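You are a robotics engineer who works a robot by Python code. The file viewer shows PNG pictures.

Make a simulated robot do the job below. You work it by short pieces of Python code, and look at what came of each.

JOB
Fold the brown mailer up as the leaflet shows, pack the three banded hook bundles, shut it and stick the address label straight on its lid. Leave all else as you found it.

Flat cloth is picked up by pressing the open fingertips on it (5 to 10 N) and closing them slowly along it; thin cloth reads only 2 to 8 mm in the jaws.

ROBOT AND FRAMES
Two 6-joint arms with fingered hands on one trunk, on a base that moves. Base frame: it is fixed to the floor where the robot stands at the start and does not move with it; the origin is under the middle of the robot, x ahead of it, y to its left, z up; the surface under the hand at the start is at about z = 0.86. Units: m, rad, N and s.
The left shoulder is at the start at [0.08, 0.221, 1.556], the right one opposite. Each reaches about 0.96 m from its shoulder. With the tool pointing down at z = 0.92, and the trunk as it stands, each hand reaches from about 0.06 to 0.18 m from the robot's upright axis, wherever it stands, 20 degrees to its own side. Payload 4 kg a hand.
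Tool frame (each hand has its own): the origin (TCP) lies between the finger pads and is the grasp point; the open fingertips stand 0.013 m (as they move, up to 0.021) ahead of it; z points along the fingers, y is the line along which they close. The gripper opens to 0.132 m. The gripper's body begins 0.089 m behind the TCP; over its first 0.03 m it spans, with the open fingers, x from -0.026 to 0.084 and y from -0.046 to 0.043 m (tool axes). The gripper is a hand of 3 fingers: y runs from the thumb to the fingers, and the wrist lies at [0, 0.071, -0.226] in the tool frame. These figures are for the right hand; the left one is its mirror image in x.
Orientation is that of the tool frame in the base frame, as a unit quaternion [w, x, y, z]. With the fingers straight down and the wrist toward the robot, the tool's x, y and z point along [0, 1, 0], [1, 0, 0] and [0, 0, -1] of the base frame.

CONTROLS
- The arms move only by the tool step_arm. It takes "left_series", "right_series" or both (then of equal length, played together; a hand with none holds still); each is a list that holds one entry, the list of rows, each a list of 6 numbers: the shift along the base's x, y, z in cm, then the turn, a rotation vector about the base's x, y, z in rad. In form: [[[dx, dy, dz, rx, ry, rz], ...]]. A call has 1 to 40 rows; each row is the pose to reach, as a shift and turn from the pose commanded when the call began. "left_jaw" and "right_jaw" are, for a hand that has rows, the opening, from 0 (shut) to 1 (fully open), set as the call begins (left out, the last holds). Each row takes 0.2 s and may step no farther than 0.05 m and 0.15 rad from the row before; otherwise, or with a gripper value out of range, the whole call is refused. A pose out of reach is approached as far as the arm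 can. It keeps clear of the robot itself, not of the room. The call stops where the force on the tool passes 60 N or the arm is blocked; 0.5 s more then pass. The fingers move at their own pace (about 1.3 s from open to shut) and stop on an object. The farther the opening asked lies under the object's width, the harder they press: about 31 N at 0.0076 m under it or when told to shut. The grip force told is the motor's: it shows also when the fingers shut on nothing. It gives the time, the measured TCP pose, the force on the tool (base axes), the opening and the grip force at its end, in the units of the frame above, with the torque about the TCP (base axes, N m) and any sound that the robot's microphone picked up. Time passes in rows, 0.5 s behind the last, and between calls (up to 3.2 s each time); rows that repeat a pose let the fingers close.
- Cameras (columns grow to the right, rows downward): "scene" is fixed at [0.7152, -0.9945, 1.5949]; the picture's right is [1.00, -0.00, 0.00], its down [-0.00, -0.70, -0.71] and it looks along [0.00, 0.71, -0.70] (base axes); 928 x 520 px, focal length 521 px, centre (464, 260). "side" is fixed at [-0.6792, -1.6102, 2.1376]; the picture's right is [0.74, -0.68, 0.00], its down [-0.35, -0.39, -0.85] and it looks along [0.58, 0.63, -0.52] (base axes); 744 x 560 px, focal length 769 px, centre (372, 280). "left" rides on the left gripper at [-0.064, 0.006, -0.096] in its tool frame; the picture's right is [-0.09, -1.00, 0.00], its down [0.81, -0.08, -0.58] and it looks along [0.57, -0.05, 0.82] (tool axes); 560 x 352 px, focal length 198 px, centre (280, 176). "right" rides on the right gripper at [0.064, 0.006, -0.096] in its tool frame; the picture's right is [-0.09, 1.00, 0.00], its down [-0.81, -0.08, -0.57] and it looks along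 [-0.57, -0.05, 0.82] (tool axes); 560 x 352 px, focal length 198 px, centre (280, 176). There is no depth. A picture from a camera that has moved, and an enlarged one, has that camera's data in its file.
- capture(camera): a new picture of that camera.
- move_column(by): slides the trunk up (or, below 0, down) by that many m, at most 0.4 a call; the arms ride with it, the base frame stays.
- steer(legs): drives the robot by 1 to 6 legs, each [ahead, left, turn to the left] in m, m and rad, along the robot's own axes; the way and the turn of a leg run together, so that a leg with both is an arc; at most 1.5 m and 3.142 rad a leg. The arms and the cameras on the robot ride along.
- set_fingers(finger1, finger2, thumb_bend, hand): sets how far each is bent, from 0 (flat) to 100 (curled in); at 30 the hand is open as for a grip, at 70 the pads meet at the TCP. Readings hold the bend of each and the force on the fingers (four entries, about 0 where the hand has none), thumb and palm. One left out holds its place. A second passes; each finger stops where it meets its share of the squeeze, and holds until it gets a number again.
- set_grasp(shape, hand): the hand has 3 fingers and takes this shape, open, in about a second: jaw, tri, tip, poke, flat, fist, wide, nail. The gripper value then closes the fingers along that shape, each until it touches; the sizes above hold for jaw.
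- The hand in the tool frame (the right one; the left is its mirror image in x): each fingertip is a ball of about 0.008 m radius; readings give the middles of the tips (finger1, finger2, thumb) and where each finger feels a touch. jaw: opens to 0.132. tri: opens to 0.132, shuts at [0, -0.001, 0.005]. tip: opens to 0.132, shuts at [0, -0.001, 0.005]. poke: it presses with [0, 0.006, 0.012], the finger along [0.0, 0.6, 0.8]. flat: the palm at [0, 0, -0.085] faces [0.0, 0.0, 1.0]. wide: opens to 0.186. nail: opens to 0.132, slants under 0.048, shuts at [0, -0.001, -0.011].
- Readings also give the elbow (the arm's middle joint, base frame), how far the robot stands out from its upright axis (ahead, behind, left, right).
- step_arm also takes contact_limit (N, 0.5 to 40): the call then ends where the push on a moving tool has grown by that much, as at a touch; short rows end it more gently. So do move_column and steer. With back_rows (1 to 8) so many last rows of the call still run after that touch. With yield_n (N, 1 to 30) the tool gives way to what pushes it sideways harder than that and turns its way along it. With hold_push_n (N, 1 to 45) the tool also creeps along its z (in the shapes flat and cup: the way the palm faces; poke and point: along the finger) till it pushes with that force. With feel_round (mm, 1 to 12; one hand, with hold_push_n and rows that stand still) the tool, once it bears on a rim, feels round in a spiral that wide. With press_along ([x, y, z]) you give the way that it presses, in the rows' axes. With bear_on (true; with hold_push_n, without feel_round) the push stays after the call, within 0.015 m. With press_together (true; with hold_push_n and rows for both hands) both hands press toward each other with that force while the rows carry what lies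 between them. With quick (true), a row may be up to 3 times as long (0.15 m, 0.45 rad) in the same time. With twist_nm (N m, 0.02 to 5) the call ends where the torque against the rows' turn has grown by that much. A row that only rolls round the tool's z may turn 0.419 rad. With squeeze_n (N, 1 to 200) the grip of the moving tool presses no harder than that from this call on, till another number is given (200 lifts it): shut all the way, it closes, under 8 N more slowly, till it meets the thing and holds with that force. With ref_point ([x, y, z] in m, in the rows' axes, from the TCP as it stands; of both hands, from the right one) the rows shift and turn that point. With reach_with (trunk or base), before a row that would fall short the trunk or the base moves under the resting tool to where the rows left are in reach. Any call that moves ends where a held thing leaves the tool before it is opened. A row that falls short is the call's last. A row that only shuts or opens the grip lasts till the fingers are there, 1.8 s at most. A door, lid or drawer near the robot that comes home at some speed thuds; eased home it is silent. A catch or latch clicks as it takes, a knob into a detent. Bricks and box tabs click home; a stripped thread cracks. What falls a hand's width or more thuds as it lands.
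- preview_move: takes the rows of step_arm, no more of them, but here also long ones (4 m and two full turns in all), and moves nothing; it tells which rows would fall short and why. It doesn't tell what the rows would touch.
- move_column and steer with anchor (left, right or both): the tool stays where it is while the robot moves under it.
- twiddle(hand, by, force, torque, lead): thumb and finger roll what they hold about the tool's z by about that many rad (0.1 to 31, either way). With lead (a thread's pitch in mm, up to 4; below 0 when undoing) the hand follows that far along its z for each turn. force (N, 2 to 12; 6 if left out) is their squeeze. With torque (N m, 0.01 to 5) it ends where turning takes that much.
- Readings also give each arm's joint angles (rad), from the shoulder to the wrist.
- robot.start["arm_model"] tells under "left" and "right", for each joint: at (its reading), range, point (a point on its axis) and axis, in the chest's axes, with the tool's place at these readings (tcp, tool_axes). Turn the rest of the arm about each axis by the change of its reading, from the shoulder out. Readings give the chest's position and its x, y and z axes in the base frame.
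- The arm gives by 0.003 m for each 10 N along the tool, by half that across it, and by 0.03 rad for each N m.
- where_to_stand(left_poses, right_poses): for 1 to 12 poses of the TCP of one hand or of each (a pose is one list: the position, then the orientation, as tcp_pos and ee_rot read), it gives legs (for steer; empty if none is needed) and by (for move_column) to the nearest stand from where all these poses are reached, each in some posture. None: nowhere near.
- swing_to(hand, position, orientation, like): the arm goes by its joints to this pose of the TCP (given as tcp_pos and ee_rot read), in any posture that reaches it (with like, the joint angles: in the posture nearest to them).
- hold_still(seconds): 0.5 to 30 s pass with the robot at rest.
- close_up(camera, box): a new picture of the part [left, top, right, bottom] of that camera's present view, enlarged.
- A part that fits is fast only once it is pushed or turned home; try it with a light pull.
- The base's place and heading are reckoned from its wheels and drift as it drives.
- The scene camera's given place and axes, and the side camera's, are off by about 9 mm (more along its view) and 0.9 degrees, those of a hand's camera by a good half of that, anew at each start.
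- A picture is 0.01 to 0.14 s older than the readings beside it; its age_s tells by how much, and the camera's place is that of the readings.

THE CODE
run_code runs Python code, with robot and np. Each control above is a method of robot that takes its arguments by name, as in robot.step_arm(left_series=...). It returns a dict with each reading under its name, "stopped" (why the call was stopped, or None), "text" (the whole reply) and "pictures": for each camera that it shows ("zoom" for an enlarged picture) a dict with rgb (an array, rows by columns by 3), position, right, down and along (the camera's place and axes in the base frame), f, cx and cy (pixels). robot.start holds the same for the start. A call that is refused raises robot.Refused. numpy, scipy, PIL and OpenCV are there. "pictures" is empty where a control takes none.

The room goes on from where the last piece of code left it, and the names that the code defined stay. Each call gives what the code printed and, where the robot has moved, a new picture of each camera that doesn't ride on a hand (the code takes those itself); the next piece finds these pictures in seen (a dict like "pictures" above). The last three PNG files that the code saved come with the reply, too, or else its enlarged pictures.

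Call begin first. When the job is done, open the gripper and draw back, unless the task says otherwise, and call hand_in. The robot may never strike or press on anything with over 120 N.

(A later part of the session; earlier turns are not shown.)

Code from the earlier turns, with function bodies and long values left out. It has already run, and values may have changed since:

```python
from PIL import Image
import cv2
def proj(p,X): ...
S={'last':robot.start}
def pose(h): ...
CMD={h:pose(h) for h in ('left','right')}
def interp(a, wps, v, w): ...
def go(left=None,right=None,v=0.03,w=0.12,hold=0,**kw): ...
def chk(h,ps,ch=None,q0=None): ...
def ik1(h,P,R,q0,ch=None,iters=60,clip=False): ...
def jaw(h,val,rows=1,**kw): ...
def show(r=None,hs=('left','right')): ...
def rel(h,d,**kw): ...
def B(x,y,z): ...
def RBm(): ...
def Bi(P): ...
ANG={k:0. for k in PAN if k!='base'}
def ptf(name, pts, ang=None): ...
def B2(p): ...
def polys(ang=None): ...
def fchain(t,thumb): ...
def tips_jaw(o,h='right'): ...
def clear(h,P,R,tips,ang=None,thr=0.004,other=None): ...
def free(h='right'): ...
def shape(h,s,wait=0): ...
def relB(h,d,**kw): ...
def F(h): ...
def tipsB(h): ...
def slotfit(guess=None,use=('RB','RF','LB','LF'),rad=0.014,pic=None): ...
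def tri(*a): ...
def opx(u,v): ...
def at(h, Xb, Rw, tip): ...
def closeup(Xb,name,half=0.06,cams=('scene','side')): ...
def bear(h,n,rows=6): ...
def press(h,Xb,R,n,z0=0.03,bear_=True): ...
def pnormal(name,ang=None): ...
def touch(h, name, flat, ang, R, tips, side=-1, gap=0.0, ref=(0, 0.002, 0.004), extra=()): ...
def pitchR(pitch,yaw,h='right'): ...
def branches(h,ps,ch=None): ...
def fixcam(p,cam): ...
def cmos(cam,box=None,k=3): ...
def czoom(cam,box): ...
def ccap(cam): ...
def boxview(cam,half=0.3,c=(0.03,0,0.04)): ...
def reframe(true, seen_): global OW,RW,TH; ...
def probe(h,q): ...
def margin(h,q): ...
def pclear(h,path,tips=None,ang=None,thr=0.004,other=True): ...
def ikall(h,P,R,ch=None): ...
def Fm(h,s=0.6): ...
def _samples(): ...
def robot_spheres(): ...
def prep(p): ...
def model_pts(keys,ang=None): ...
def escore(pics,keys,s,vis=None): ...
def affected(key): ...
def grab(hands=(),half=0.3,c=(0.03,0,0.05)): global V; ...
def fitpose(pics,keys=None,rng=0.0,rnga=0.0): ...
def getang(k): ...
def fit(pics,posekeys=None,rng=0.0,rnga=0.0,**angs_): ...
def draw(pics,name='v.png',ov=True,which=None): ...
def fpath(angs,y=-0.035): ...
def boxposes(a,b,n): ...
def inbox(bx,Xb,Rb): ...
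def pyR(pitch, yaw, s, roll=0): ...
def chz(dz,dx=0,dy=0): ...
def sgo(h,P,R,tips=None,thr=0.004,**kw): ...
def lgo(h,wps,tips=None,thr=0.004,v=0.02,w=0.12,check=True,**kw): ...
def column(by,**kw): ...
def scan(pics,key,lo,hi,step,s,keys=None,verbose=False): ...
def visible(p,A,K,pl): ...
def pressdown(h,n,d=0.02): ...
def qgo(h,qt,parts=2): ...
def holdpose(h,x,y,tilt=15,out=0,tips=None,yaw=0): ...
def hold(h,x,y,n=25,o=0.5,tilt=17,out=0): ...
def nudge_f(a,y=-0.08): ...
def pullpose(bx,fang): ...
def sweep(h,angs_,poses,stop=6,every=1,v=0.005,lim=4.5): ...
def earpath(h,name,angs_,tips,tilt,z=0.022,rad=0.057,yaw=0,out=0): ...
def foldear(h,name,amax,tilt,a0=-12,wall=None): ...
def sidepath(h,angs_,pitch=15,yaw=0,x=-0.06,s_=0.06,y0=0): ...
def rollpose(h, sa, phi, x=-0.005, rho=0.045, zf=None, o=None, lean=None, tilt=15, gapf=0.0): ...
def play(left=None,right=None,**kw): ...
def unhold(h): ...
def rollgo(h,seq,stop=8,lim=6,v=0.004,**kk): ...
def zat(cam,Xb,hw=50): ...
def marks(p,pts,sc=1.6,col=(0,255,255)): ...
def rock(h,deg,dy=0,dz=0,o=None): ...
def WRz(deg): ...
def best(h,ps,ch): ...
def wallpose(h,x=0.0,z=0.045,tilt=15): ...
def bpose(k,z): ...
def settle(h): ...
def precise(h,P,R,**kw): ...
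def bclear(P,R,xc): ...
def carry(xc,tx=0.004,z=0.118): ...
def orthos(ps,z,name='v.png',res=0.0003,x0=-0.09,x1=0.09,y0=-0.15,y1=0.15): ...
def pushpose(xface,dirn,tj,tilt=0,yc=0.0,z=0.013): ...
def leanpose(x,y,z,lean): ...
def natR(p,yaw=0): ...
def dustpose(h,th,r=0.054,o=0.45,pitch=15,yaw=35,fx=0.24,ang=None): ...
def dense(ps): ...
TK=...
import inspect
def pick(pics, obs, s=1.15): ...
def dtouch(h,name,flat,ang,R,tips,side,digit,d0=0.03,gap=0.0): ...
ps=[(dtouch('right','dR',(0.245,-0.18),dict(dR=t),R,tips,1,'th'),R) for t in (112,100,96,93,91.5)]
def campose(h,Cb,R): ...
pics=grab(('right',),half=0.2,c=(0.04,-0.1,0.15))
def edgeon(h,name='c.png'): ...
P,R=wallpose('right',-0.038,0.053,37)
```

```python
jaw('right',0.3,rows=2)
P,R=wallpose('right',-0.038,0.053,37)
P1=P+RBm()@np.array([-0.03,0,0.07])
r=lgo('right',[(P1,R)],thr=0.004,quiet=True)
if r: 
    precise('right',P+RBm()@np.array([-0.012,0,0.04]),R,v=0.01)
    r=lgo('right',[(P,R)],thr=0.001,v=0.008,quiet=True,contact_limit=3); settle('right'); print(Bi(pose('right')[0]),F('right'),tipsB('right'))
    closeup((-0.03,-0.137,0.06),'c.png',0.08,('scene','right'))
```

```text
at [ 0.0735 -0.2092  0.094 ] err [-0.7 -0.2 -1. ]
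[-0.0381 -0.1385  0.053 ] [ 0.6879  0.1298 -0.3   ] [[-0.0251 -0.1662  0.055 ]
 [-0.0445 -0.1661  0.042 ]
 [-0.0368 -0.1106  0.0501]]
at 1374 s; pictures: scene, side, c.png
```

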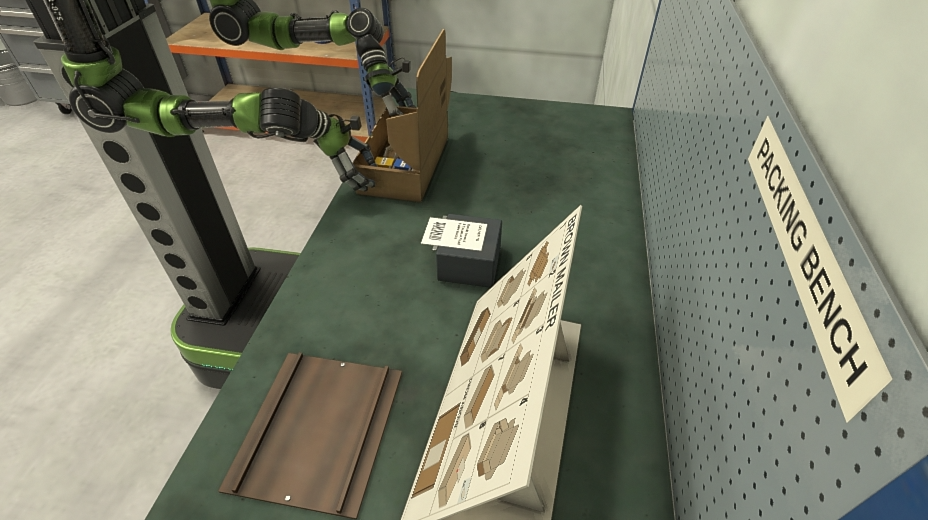

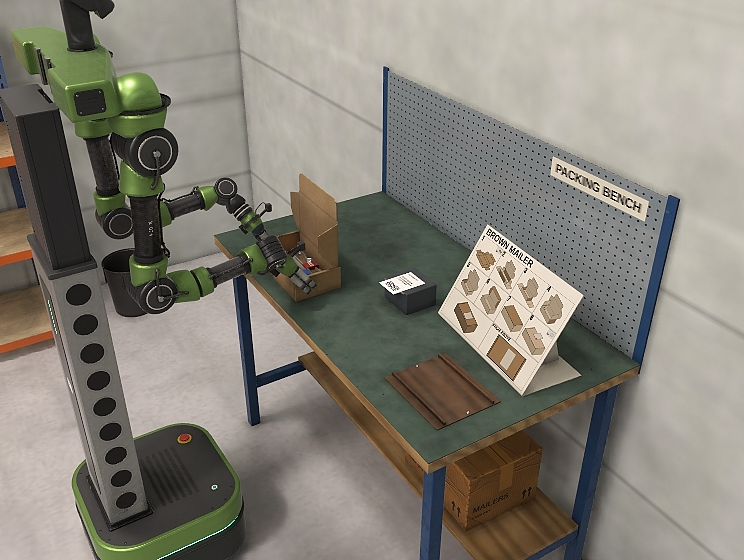

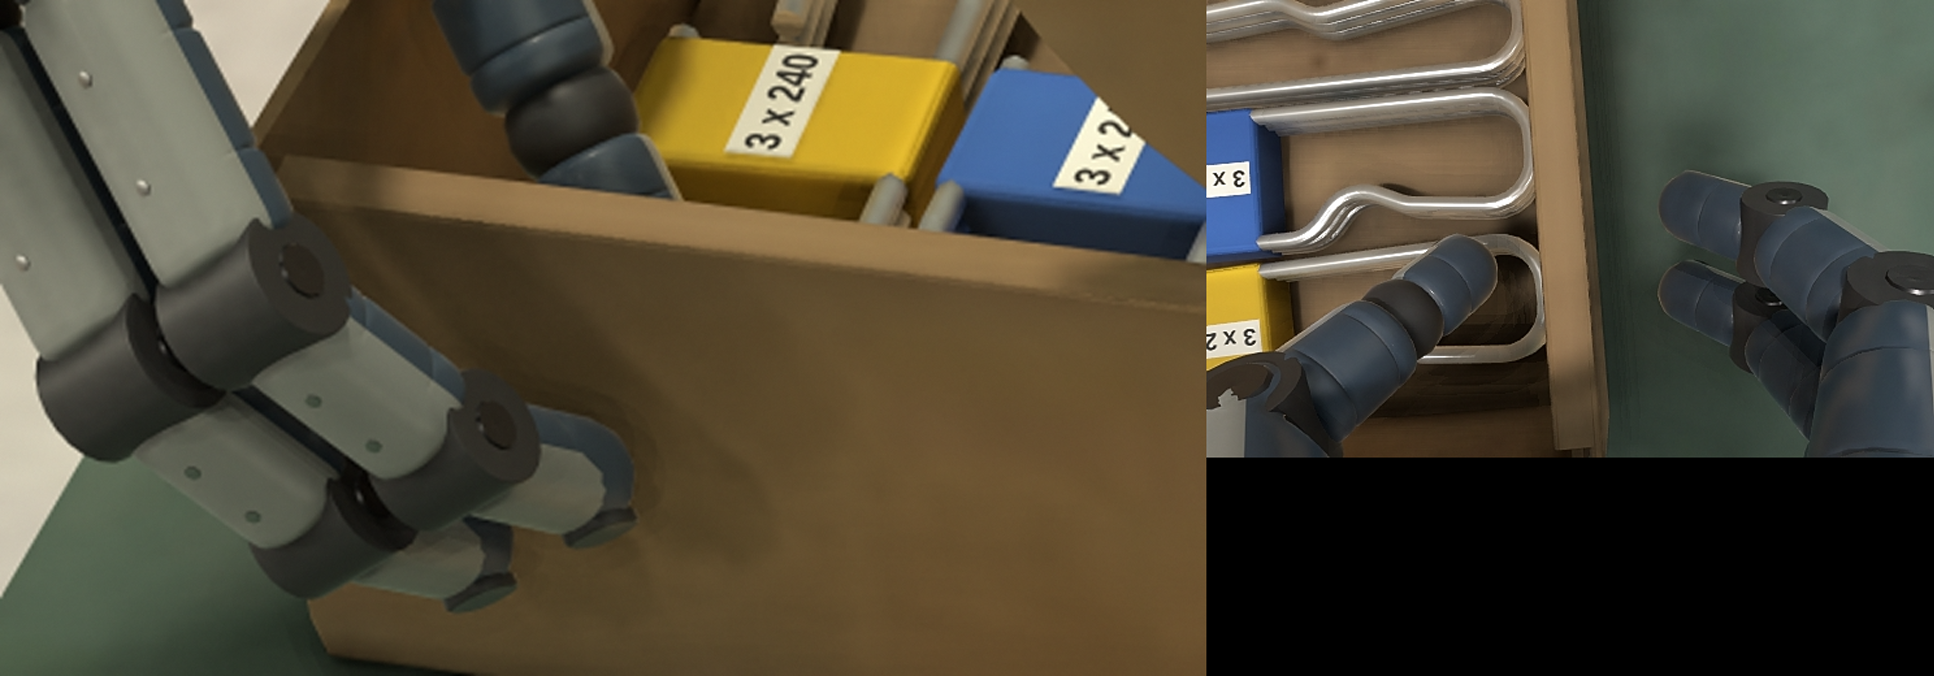

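```python
rel('left',[0,0,0.003],v=0.002,quiet=True); jaw('left',0.3,rows=4); settle('left')
r=lgo('left',[(CMD['left'][0]+RBm()@np.array([-0.025,0,0.07]),None)],thr=0.0,quiet=True)
r=jaw('right',0,rows=8,squeeze_n=26); show(r,('right',))
r=rel('right',[0,0,-0.005],v=0.002,quiet=True,hold=2); show(r,('right',))
jaw('left',0.45,rows=2)
pics=grab(('left',),half=0.3,c=(0.03,0,0.1)); fit(pics,['base','sR','b','f'],0.003,0.015,lid=4); draw(pics,'v.png',True)
P,R=dustpose('left',-16,r=0.057)
oy=RBm()@np.array([0,1,0]); ox=RBm()@np.array([1,0,0])
wps=[(P+oy*0.035-ox*0.09,R),(P+oy*0.035,R),(P,R)]
path=interp(CMD['left'],wps,0.01,0.1); print(pclear('left',path,thr=0.003)); print(chk('left',path+[dustpose('left',t) for t in range(-10,131,10)]))
```

```text
right pW [ 0.0845 -0.2096  0.0532] y [-0.03 -1.    0.  ] z [ 0.6  -0.02 -0.8 ] FW [ 0.6  1.4 -0.7] op 0.0045 g 25.9
right pW [ 0.0843 -0.2099  0.0519] y [-0.03 -1.    0.  ] z [ 0.6  -0.02 -0.8 ] FW [ 3.5 -0.3  8.3] op 0.0045 g 26.2
{'x': 0.1259, 'y': -0.0722, 'a': -0.0214} {'f': 85.0, 'b': 86.0, 'lid': 4.5, 'eFL': 90, 'eBL': 90, 'sL': 89, 'qL': 90, 'rL': 90, 'eFR': 90, 'eBR': 90, 'sR': 89, 'qR': 90, 'rR': 90, 'dR': 90}
[]
(array([ 0.124 , -0.043 ,  0.    ,  1.674 ,  1.364 , -1.4919,  0.2508]), 0.21, [])
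at 1384 s; pictures: scene, side, v.png
```

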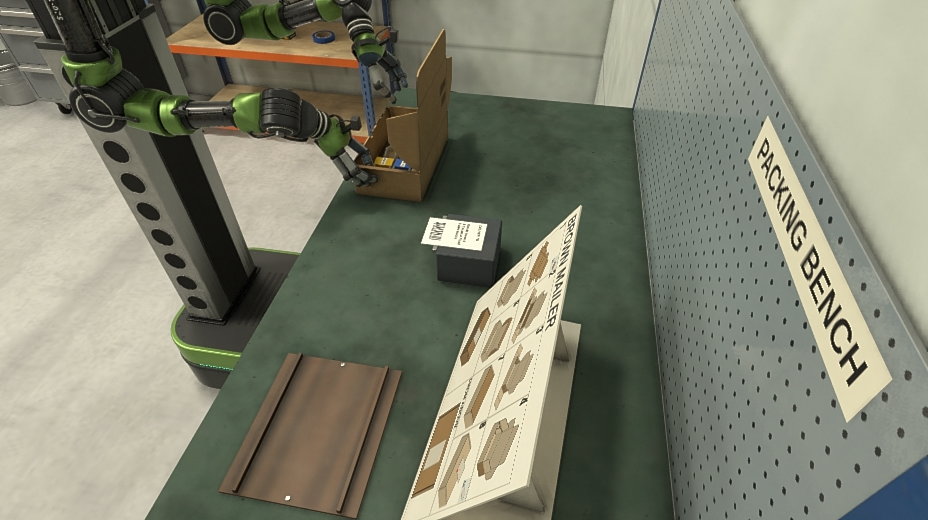

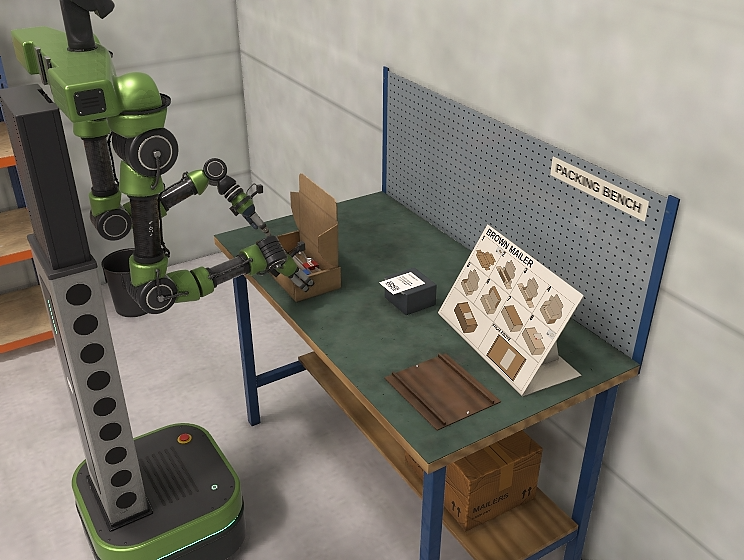

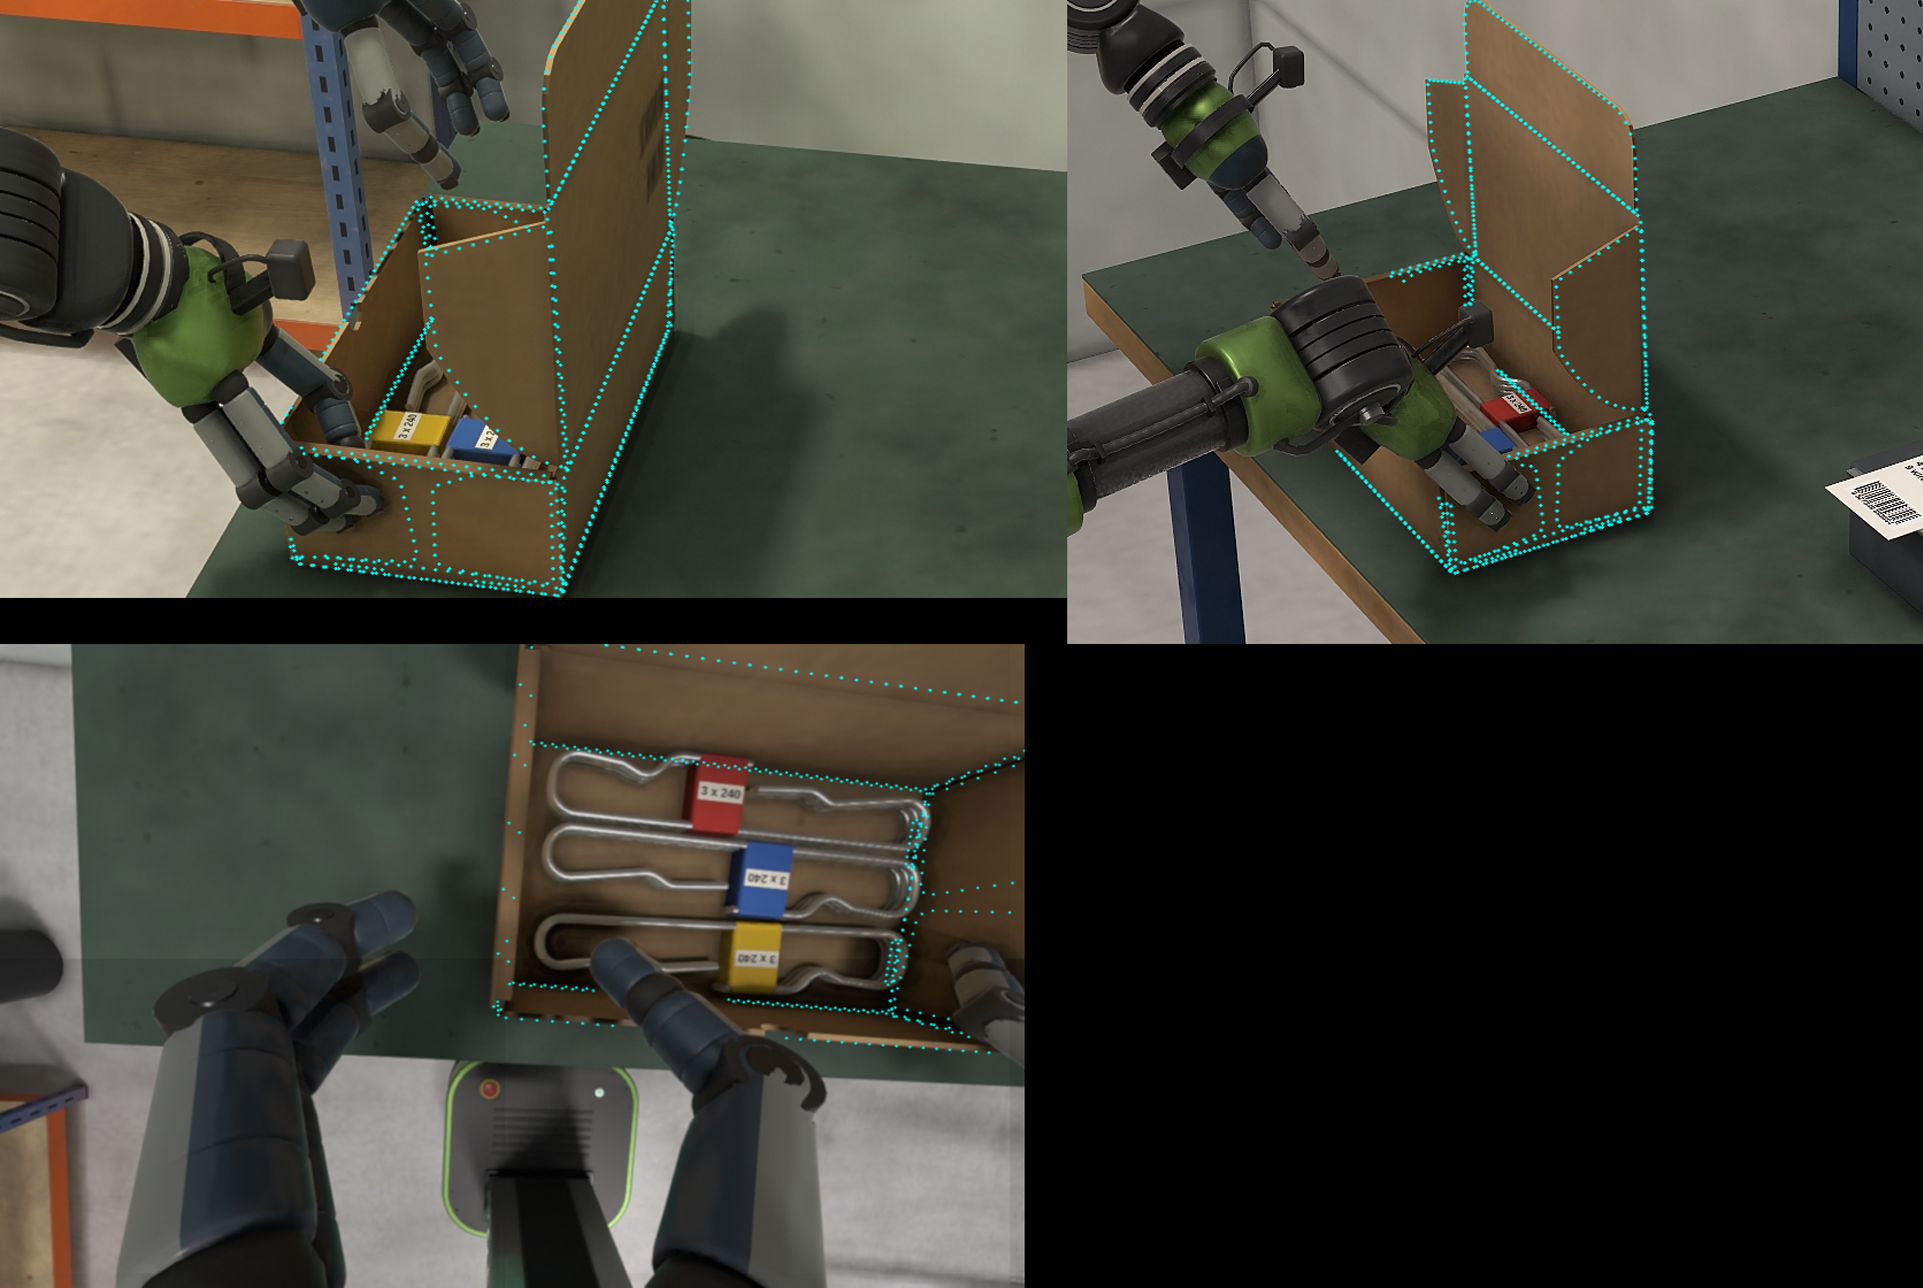

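```python
r=lgo('left',wps[:2],thr=0.003,quiet=True)
r=lgo('left',wps[2:],thr=0.002,v=0.01,quiet=True,contact_limit=3)
ths=[-8,0,10,20,30,38,44,50,60,70,80]; ls=[4.5,4.5,4.5,4.5,4.5,6,9,11,10,8,6]; rs=[.054]*6+[.052]+[.05]*4
ok=sweep('left',ths,[dustpose('left',t,r=r_,ang=dict(lid=l)) for t,l,r_ in zip(ths,ls,rs)],stop=8,lim=6)
print(F('right'),Bi(pose('right')[0]))
pics=grab(('left',),half=0.3,c=(0.03,0,0.12))
fit(pics,[],lid=(-3,25),dL=(60,100)); draw(pics,'v.png',True)
```

```text
-8:[-0.0, -0.3, 0.3] 0:[0.1, -0.1, 0.2] 10:[1.1, 0.3, -0.2] 20:[1.8, 1.4, 0.6] 30:[1.9, 1.4, 0.4] 38:[0.9, 1.7, 0.3] 44:[2.4, 4.0, 0.7] 50:[1.5, 1.6, -0.2] 60:[2.1, 2.3, -0.9] 70:[1.0, 2.7, -0.9] 80:[0.7, 2.9, 0.4]
[ 2.6921 -1.3239  8.    ] [-0.0391 -0.1387  0.0517]
{'x': 0.1259, 'y': -0.0722, 'a': -0.0214} {'f': 85.0, 'b': 86.0, 'lid': 9.0, 'eFL': 90, 'eBL': 90, 'sL': 89, 'qL': 90, 'rL': 90, 'dL': 84.5, 'eFR': 90, 'eBR': 90, 'sR': 89, 'qR': 90, 'rR': 90, 'dR': 90}
at 1401 s; pictures: scene, side, v.png
```

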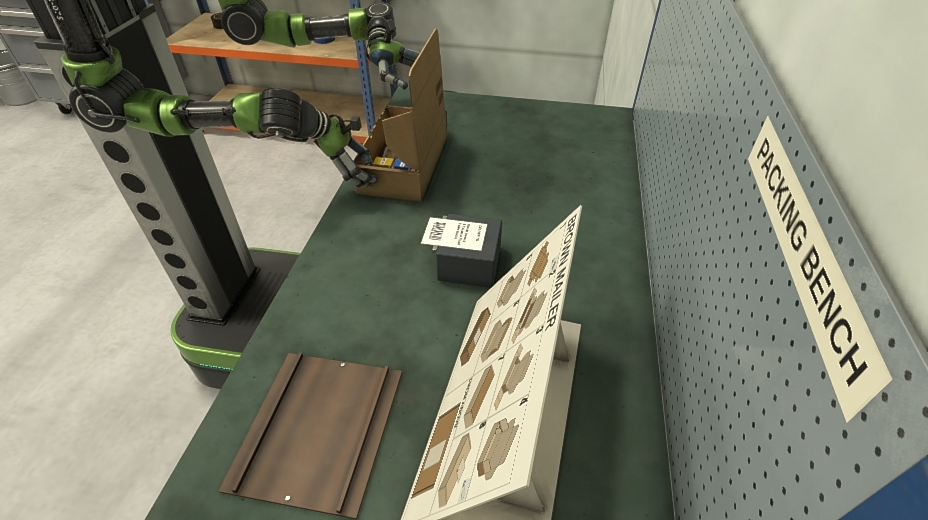

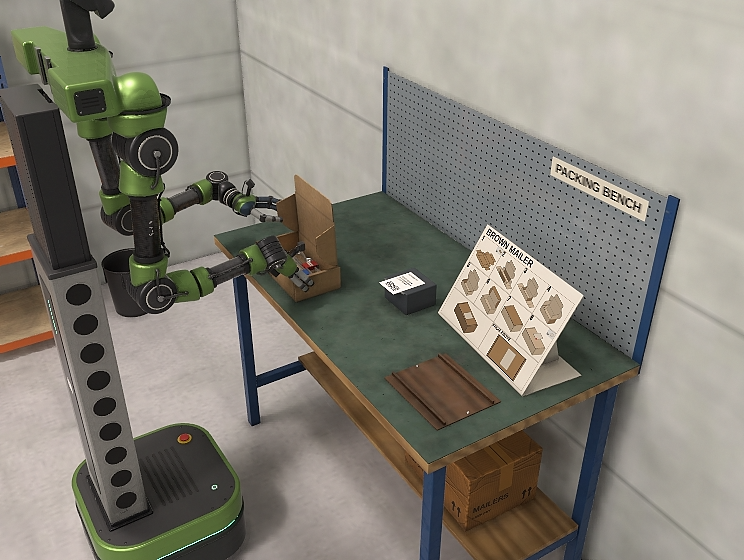

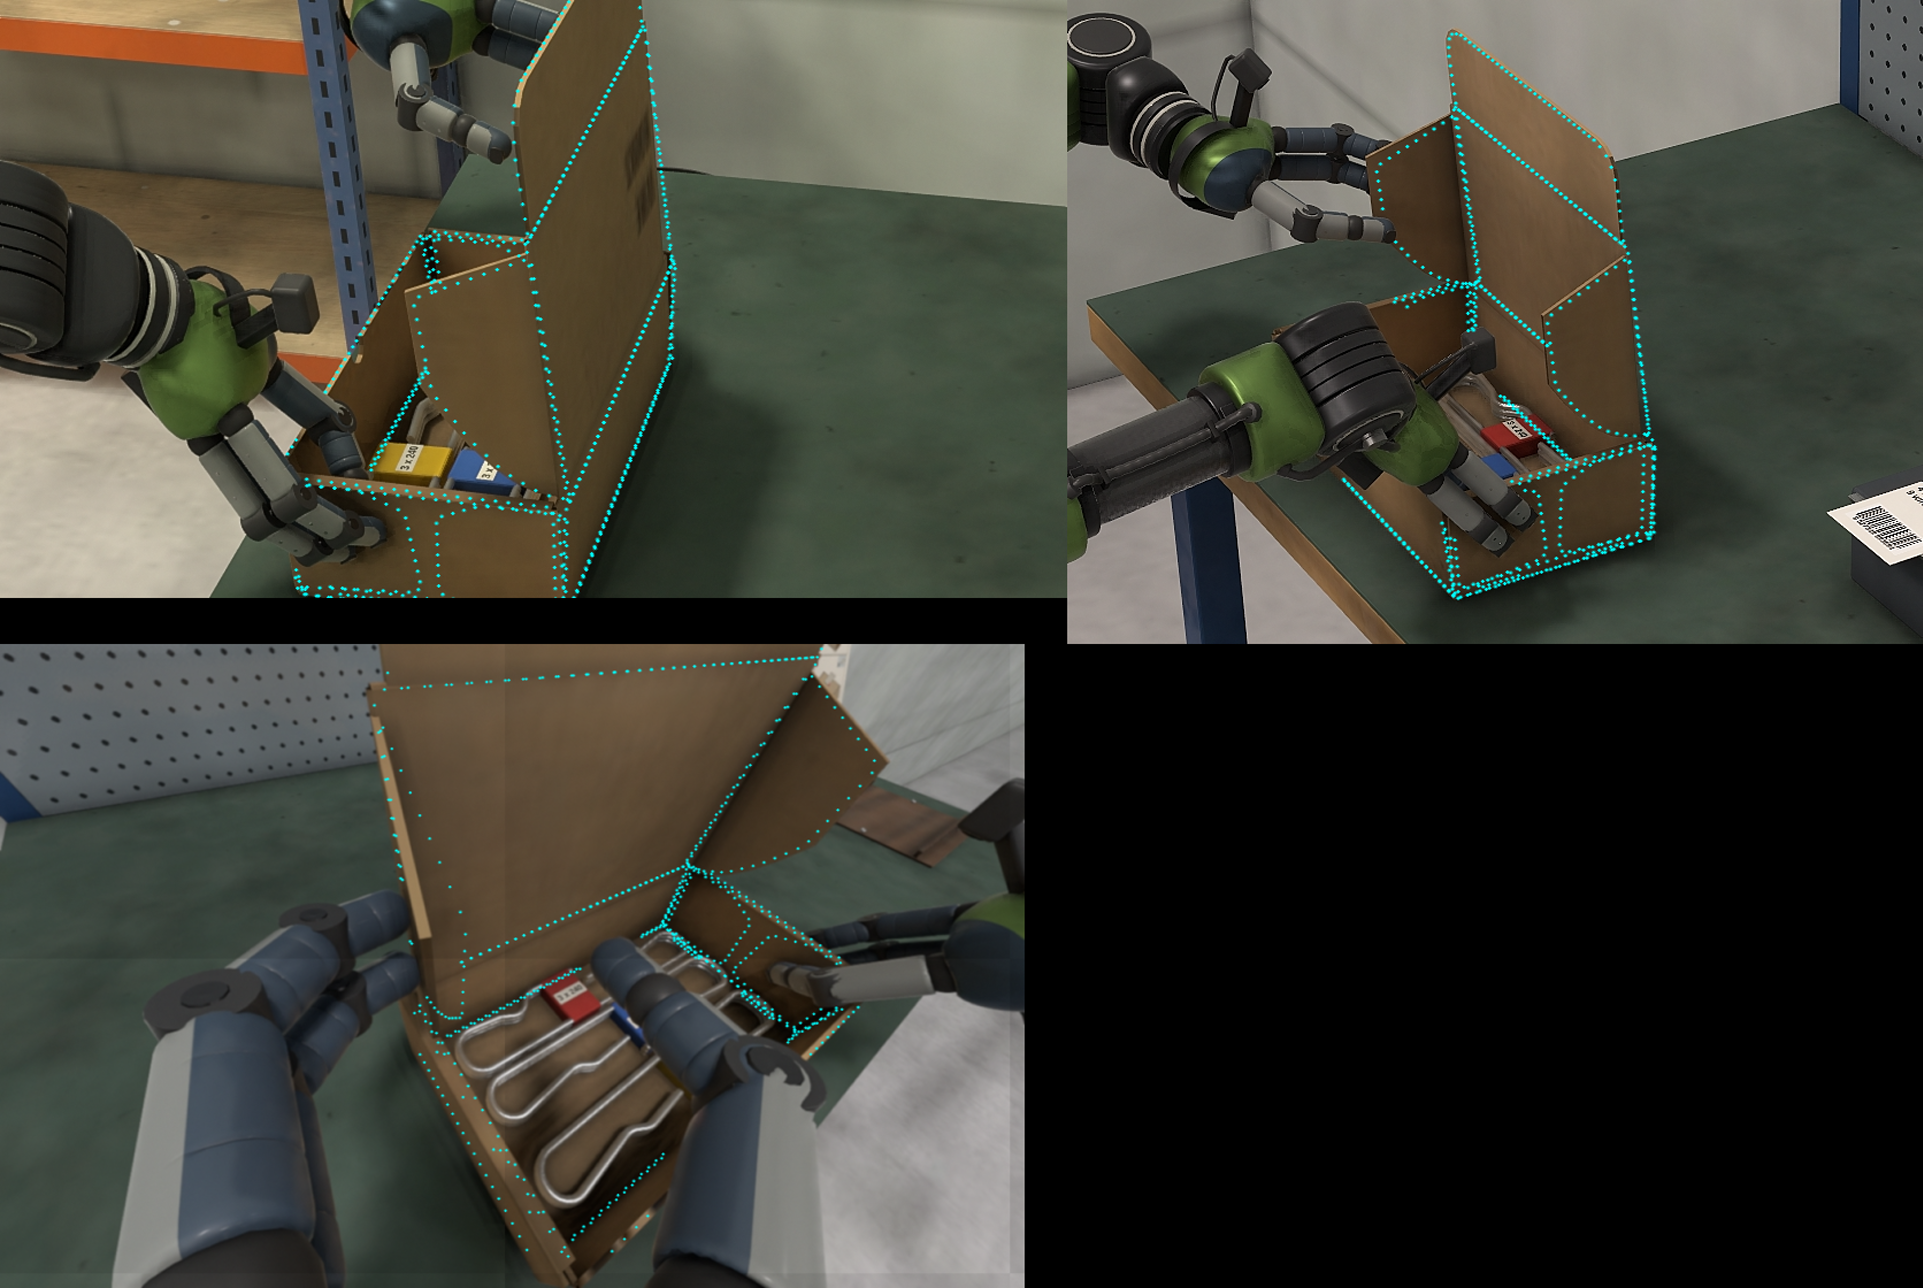

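```python
ths=[90,100,110,117,122]
ok=sweep('left',ths,[dustpose('left',t,r=0.05,ang=dict(lid=l)) for t,l in zip(ths,[6,5,4,3,2])],stop=8,lim=6)
print(F('right'),Bi(pose('left')[0]))
ANG['lid']=4; ANG['dL']=128
pics=grab(('left',),half=0.3,c=(0.03,0,0.12)); draw(pics,'v.png',True)
ths=[112,102,92,82,72]
ok=sweep('left',ths,[dustpose('left',t,r=0.052,ang=dict(lid=2)) for t in ths],stop=8,lim=6)
ANG['dL']=93; ANG['lid']=5
R=pitchR(15,0,'left'); P,R=campose('left',(-0.09,0.13,0.27),R); print(Bi(P))
r=lgo('left',[(CMD['left'][0]+RBm()@np.array([-0.04,0,0.01]),None),(P,R)],thr=0.002,quiet=True); settle('left')
edgeon('left')
```

```text
90:[0.4, 2.9, -0.9] 100:[-0.3, 2.6, -1.3] 110:[-0.0, 2.8, 0.2] 117:[-0.2, 3.5, -0.1] 122:[-1.1, 2.6, 0.2]
[ 3.3299 -0.3894  8.7   ] [0.0113 0.0831 0.1677]
112:[-0.1, 1.2, 0.1] 102:[-0.1, 1.1, -0.3] 92:[0.4, -1.0, -0.4] 82:[-0.2, 0.1, 1.1] 72:[0.2, -0.2, -0.6]
[-0.0138  0.124   0.1833]
[-0.0909  0.1276  0.2748]
at 1415 s; pictures: scene, side, v.png, c.png
```

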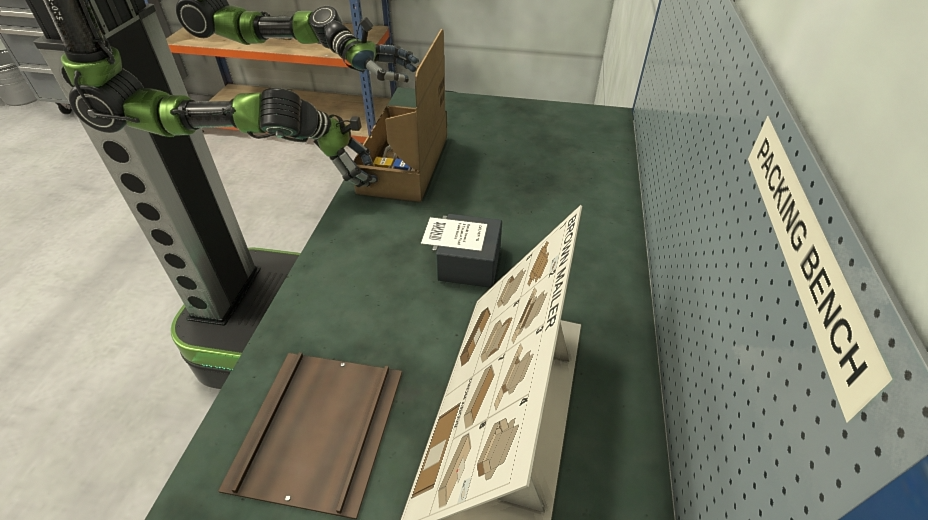

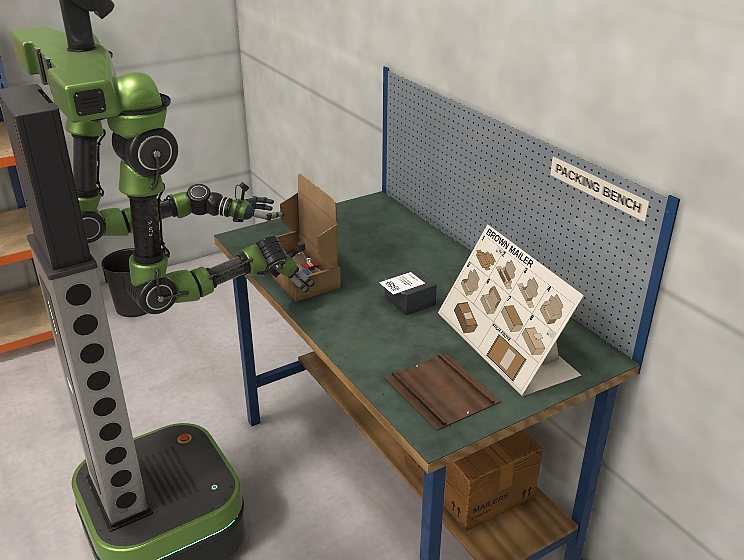

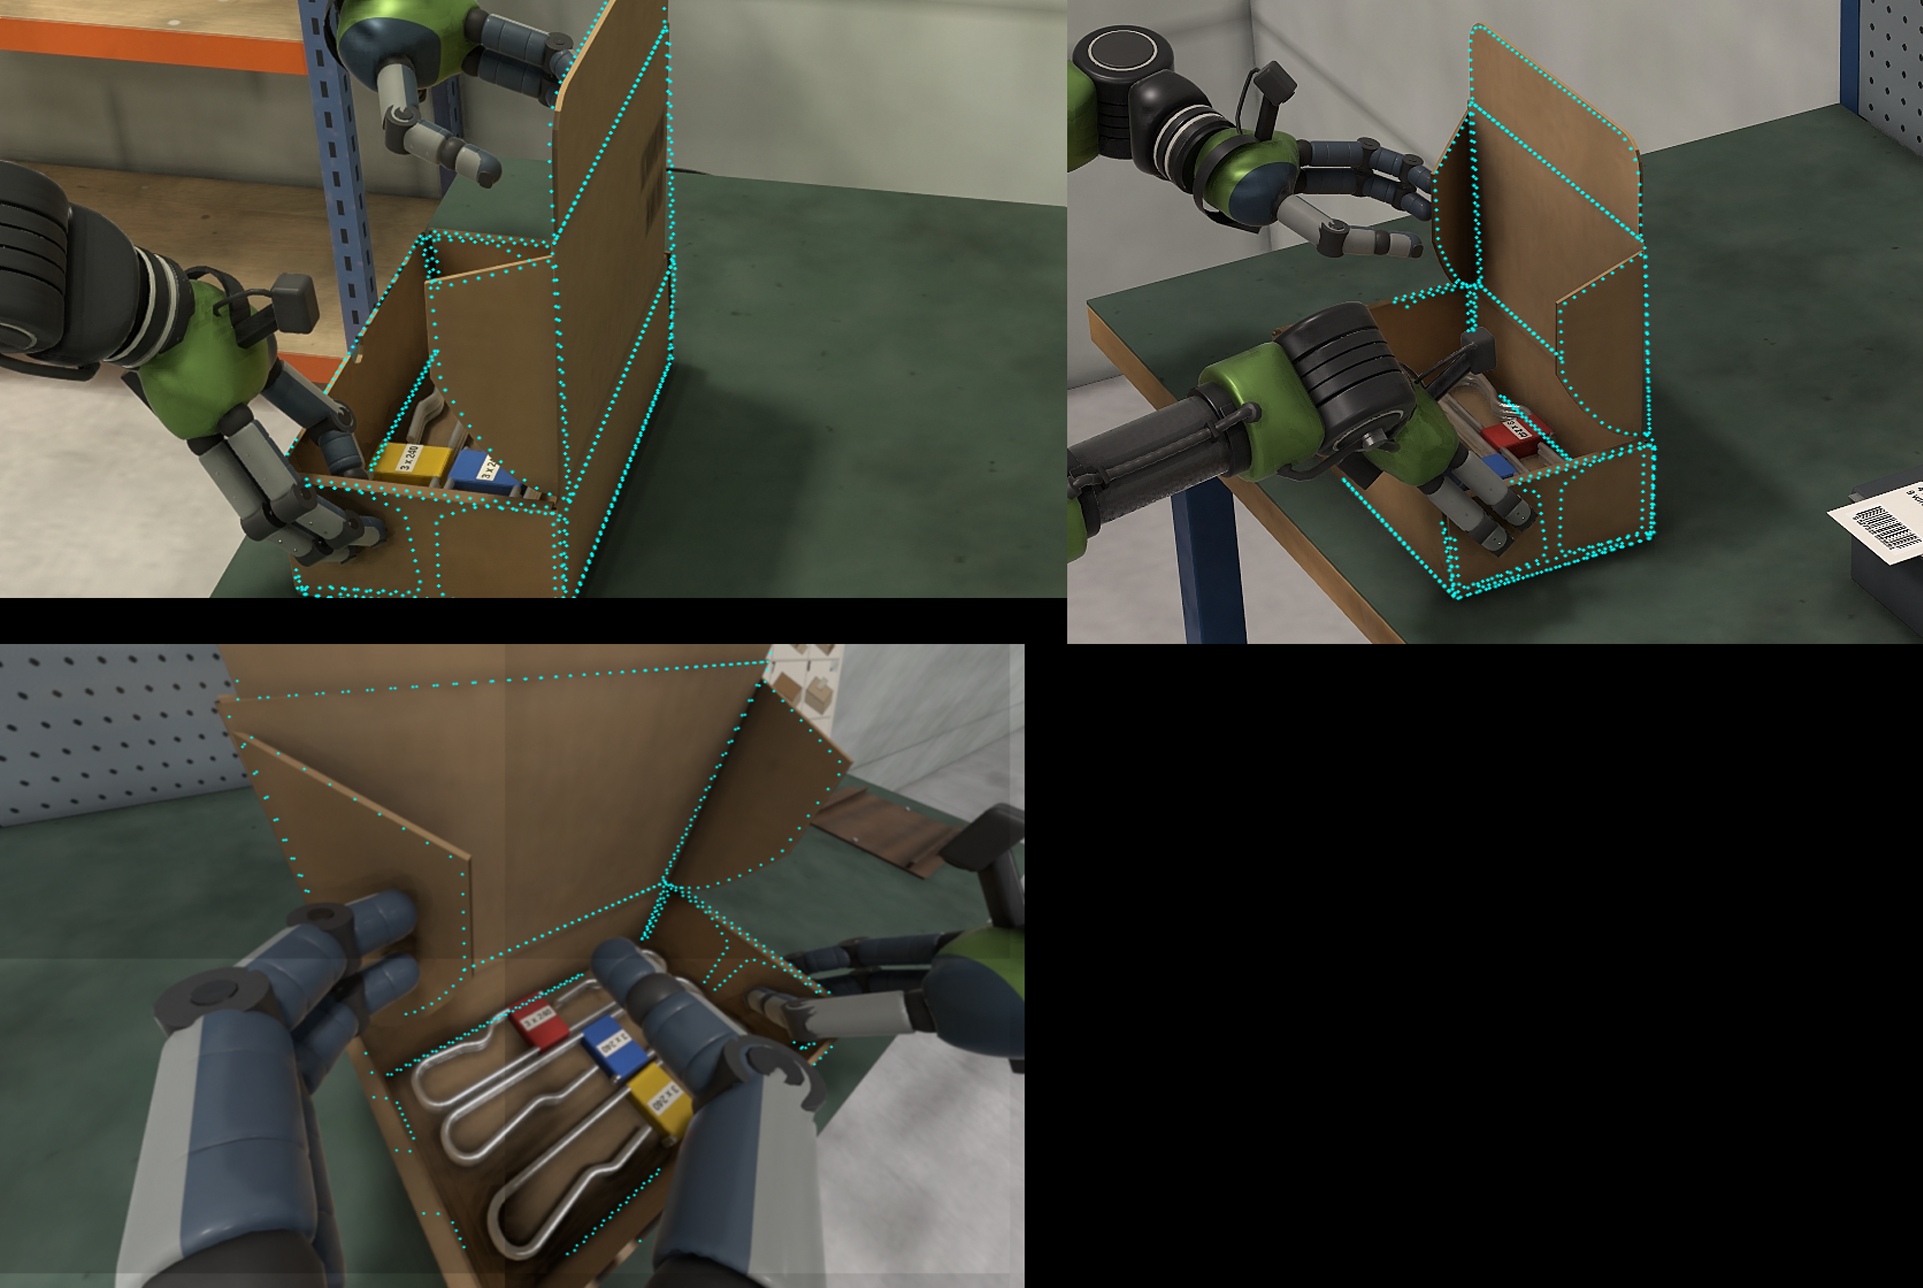

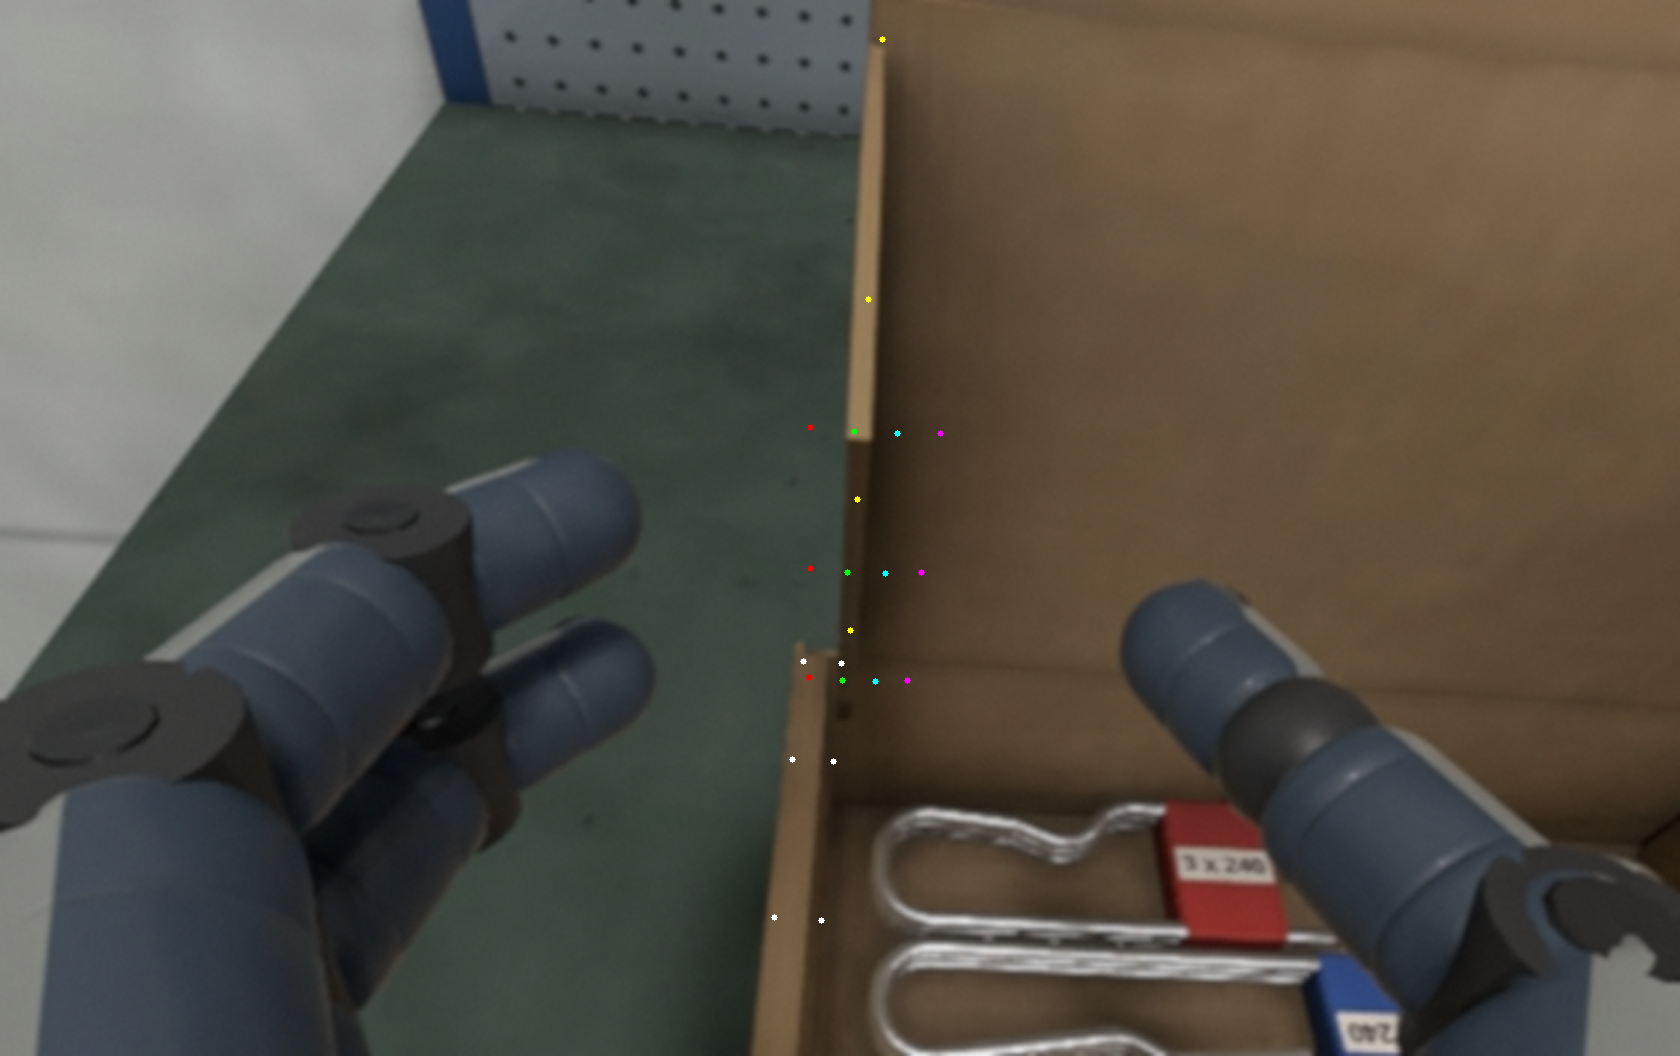

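```python
ANG['dL']=91
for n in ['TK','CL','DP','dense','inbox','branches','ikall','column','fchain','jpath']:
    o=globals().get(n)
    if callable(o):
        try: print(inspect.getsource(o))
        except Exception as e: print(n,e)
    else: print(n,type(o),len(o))
for P,R in TK: print(Bi(P).round(3),(RBm().T@R[:,2]).round(2),(RBm().T@R[:,1]).round(2))
for o in (0,0.2,0.45,0.7,1.0):
    t=tips_jaw(o); print(o,np.round(fchain(t[0],False),4).tolist(),np.round(fchain(t[2],True),4).tolist())
```

```text
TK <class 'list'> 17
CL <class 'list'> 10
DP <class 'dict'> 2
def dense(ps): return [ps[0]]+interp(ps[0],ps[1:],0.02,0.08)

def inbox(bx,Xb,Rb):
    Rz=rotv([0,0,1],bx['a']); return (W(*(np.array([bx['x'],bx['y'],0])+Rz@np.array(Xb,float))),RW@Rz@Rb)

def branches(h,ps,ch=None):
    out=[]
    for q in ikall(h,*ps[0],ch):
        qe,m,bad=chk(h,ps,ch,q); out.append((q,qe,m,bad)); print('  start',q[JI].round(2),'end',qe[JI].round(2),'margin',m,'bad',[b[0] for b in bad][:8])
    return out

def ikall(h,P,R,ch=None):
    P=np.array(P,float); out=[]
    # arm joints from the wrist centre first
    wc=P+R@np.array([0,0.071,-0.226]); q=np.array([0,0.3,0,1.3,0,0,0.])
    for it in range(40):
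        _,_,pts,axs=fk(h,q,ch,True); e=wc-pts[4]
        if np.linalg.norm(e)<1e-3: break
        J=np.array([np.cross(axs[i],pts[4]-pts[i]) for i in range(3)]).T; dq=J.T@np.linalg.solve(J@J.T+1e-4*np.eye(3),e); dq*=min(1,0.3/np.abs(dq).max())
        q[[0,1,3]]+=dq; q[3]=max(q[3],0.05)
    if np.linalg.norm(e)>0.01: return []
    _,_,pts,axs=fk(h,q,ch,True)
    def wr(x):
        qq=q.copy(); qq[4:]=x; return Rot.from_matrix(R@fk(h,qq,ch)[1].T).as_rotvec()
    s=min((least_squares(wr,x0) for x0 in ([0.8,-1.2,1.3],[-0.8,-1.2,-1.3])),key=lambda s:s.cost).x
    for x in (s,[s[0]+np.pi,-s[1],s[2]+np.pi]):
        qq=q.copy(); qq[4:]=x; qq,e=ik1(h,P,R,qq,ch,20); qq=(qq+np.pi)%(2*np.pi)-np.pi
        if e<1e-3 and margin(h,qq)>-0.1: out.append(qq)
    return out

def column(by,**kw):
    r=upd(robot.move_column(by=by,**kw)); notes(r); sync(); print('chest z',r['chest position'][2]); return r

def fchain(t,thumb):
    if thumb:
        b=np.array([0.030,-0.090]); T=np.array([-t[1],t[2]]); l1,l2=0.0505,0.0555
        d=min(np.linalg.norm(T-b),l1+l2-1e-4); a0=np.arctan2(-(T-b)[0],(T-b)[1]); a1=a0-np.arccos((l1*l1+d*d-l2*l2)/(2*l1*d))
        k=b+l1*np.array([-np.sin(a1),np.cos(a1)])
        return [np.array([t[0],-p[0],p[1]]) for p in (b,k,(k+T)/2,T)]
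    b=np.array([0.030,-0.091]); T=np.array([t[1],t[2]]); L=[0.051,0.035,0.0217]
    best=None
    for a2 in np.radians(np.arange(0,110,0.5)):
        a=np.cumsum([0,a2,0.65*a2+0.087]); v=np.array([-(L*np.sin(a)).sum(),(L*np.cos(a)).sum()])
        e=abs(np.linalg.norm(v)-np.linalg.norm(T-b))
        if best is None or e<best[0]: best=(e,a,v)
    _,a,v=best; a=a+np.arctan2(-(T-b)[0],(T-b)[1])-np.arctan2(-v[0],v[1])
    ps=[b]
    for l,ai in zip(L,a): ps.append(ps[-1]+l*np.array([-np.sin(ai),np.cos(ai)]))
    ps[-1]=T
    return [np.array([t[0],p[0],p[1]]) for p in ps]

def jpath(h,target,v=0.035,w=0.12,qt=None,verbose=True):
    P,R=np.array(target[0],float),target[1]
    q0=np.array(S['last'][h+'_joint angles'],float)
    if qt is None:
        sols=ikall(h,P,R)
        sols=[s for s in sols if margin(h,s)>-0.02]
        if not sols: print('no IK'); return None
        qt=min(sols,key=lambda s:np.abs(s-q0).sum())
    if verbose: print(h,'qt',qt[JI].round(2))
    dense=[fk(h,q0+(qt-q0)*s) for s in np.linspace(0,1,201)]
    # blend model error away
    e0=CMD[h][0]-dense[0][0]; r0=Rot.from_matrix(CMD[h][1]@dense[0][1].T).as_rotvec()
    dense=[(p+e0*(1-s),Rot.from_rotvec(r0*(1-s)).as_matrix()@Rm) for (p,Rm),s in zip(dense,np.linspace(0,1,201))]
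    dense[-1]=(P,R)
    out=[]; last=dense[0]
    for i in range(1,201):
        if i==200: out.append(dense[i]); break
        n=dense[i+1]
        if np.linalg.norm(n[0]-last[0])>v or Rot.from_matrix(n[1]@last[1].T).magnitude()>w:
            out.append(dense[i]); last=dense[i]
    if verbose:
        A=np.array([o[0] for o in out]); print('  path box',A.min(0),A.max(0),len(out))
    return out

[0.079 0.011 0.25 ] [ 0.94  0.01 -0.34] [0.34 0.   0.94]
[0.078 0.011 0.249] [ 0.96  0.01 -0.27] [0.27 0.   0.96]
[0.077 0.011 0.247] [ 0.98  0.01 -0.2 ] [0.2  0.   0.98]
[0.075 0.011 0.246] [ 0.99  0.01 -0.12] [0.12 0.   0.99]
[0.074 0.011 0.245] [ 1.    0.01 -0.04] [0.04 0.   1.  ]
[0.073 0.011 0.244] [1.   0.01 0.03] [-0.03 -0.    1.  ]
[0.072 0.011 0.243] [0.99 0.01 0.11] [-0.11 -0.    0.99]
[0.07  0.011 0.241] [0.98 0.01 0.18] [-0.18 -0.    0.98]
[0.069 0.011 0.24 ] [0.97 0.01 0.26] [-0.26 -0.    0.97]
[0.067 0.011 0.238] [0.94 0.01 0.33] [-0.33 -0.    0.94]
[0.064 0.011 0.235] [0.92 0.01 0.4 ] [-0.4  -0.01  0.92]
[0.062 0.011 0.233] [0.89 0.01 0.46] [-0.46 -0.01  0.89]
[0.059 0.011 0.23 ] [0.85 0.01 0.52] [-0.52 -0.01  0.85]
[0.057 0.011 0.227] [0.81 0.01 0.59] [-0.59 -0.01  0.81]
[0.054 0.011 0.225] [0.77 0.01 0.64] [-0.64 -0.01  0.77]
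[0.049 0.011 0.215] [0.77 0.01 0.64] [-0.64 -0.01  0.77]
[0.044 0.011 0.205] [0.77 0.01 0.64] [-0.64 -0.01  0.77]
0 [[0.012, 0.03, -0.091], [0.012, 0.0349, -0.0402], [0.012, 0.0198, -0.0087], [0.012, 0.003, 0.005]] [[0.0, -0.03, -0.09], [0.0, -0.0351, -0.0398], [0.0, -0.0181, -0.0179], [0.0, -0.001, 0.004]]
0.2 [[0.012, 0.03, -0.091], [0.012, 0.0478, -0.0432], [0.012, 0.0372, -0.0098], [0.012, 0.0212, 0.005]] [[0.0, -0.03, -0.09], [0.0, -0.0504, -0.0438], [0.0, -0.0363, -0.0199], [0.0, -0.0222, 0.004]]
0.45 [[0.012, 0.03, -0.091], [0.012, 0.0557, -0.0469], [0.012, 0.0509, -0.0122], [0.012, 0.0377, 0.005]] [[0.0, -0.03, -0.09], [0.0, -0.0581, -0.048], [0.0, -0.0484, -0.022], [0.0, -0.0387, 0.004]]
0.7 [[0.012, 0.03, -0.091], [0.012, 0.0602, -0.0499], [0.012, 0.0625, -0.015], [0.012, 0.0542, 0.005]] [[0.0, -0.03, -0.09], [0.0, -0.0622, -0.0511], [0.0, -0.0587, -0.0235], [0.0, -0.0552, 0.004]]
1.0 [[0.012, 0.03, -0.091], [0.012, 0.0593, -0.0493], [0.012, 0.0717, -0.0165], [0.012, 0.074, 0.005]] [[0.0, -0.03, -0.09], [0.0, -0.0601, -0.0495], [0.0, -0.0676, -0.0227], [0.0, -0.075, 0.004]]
at 1415 s; pictures: none, as the robot has not moved
```

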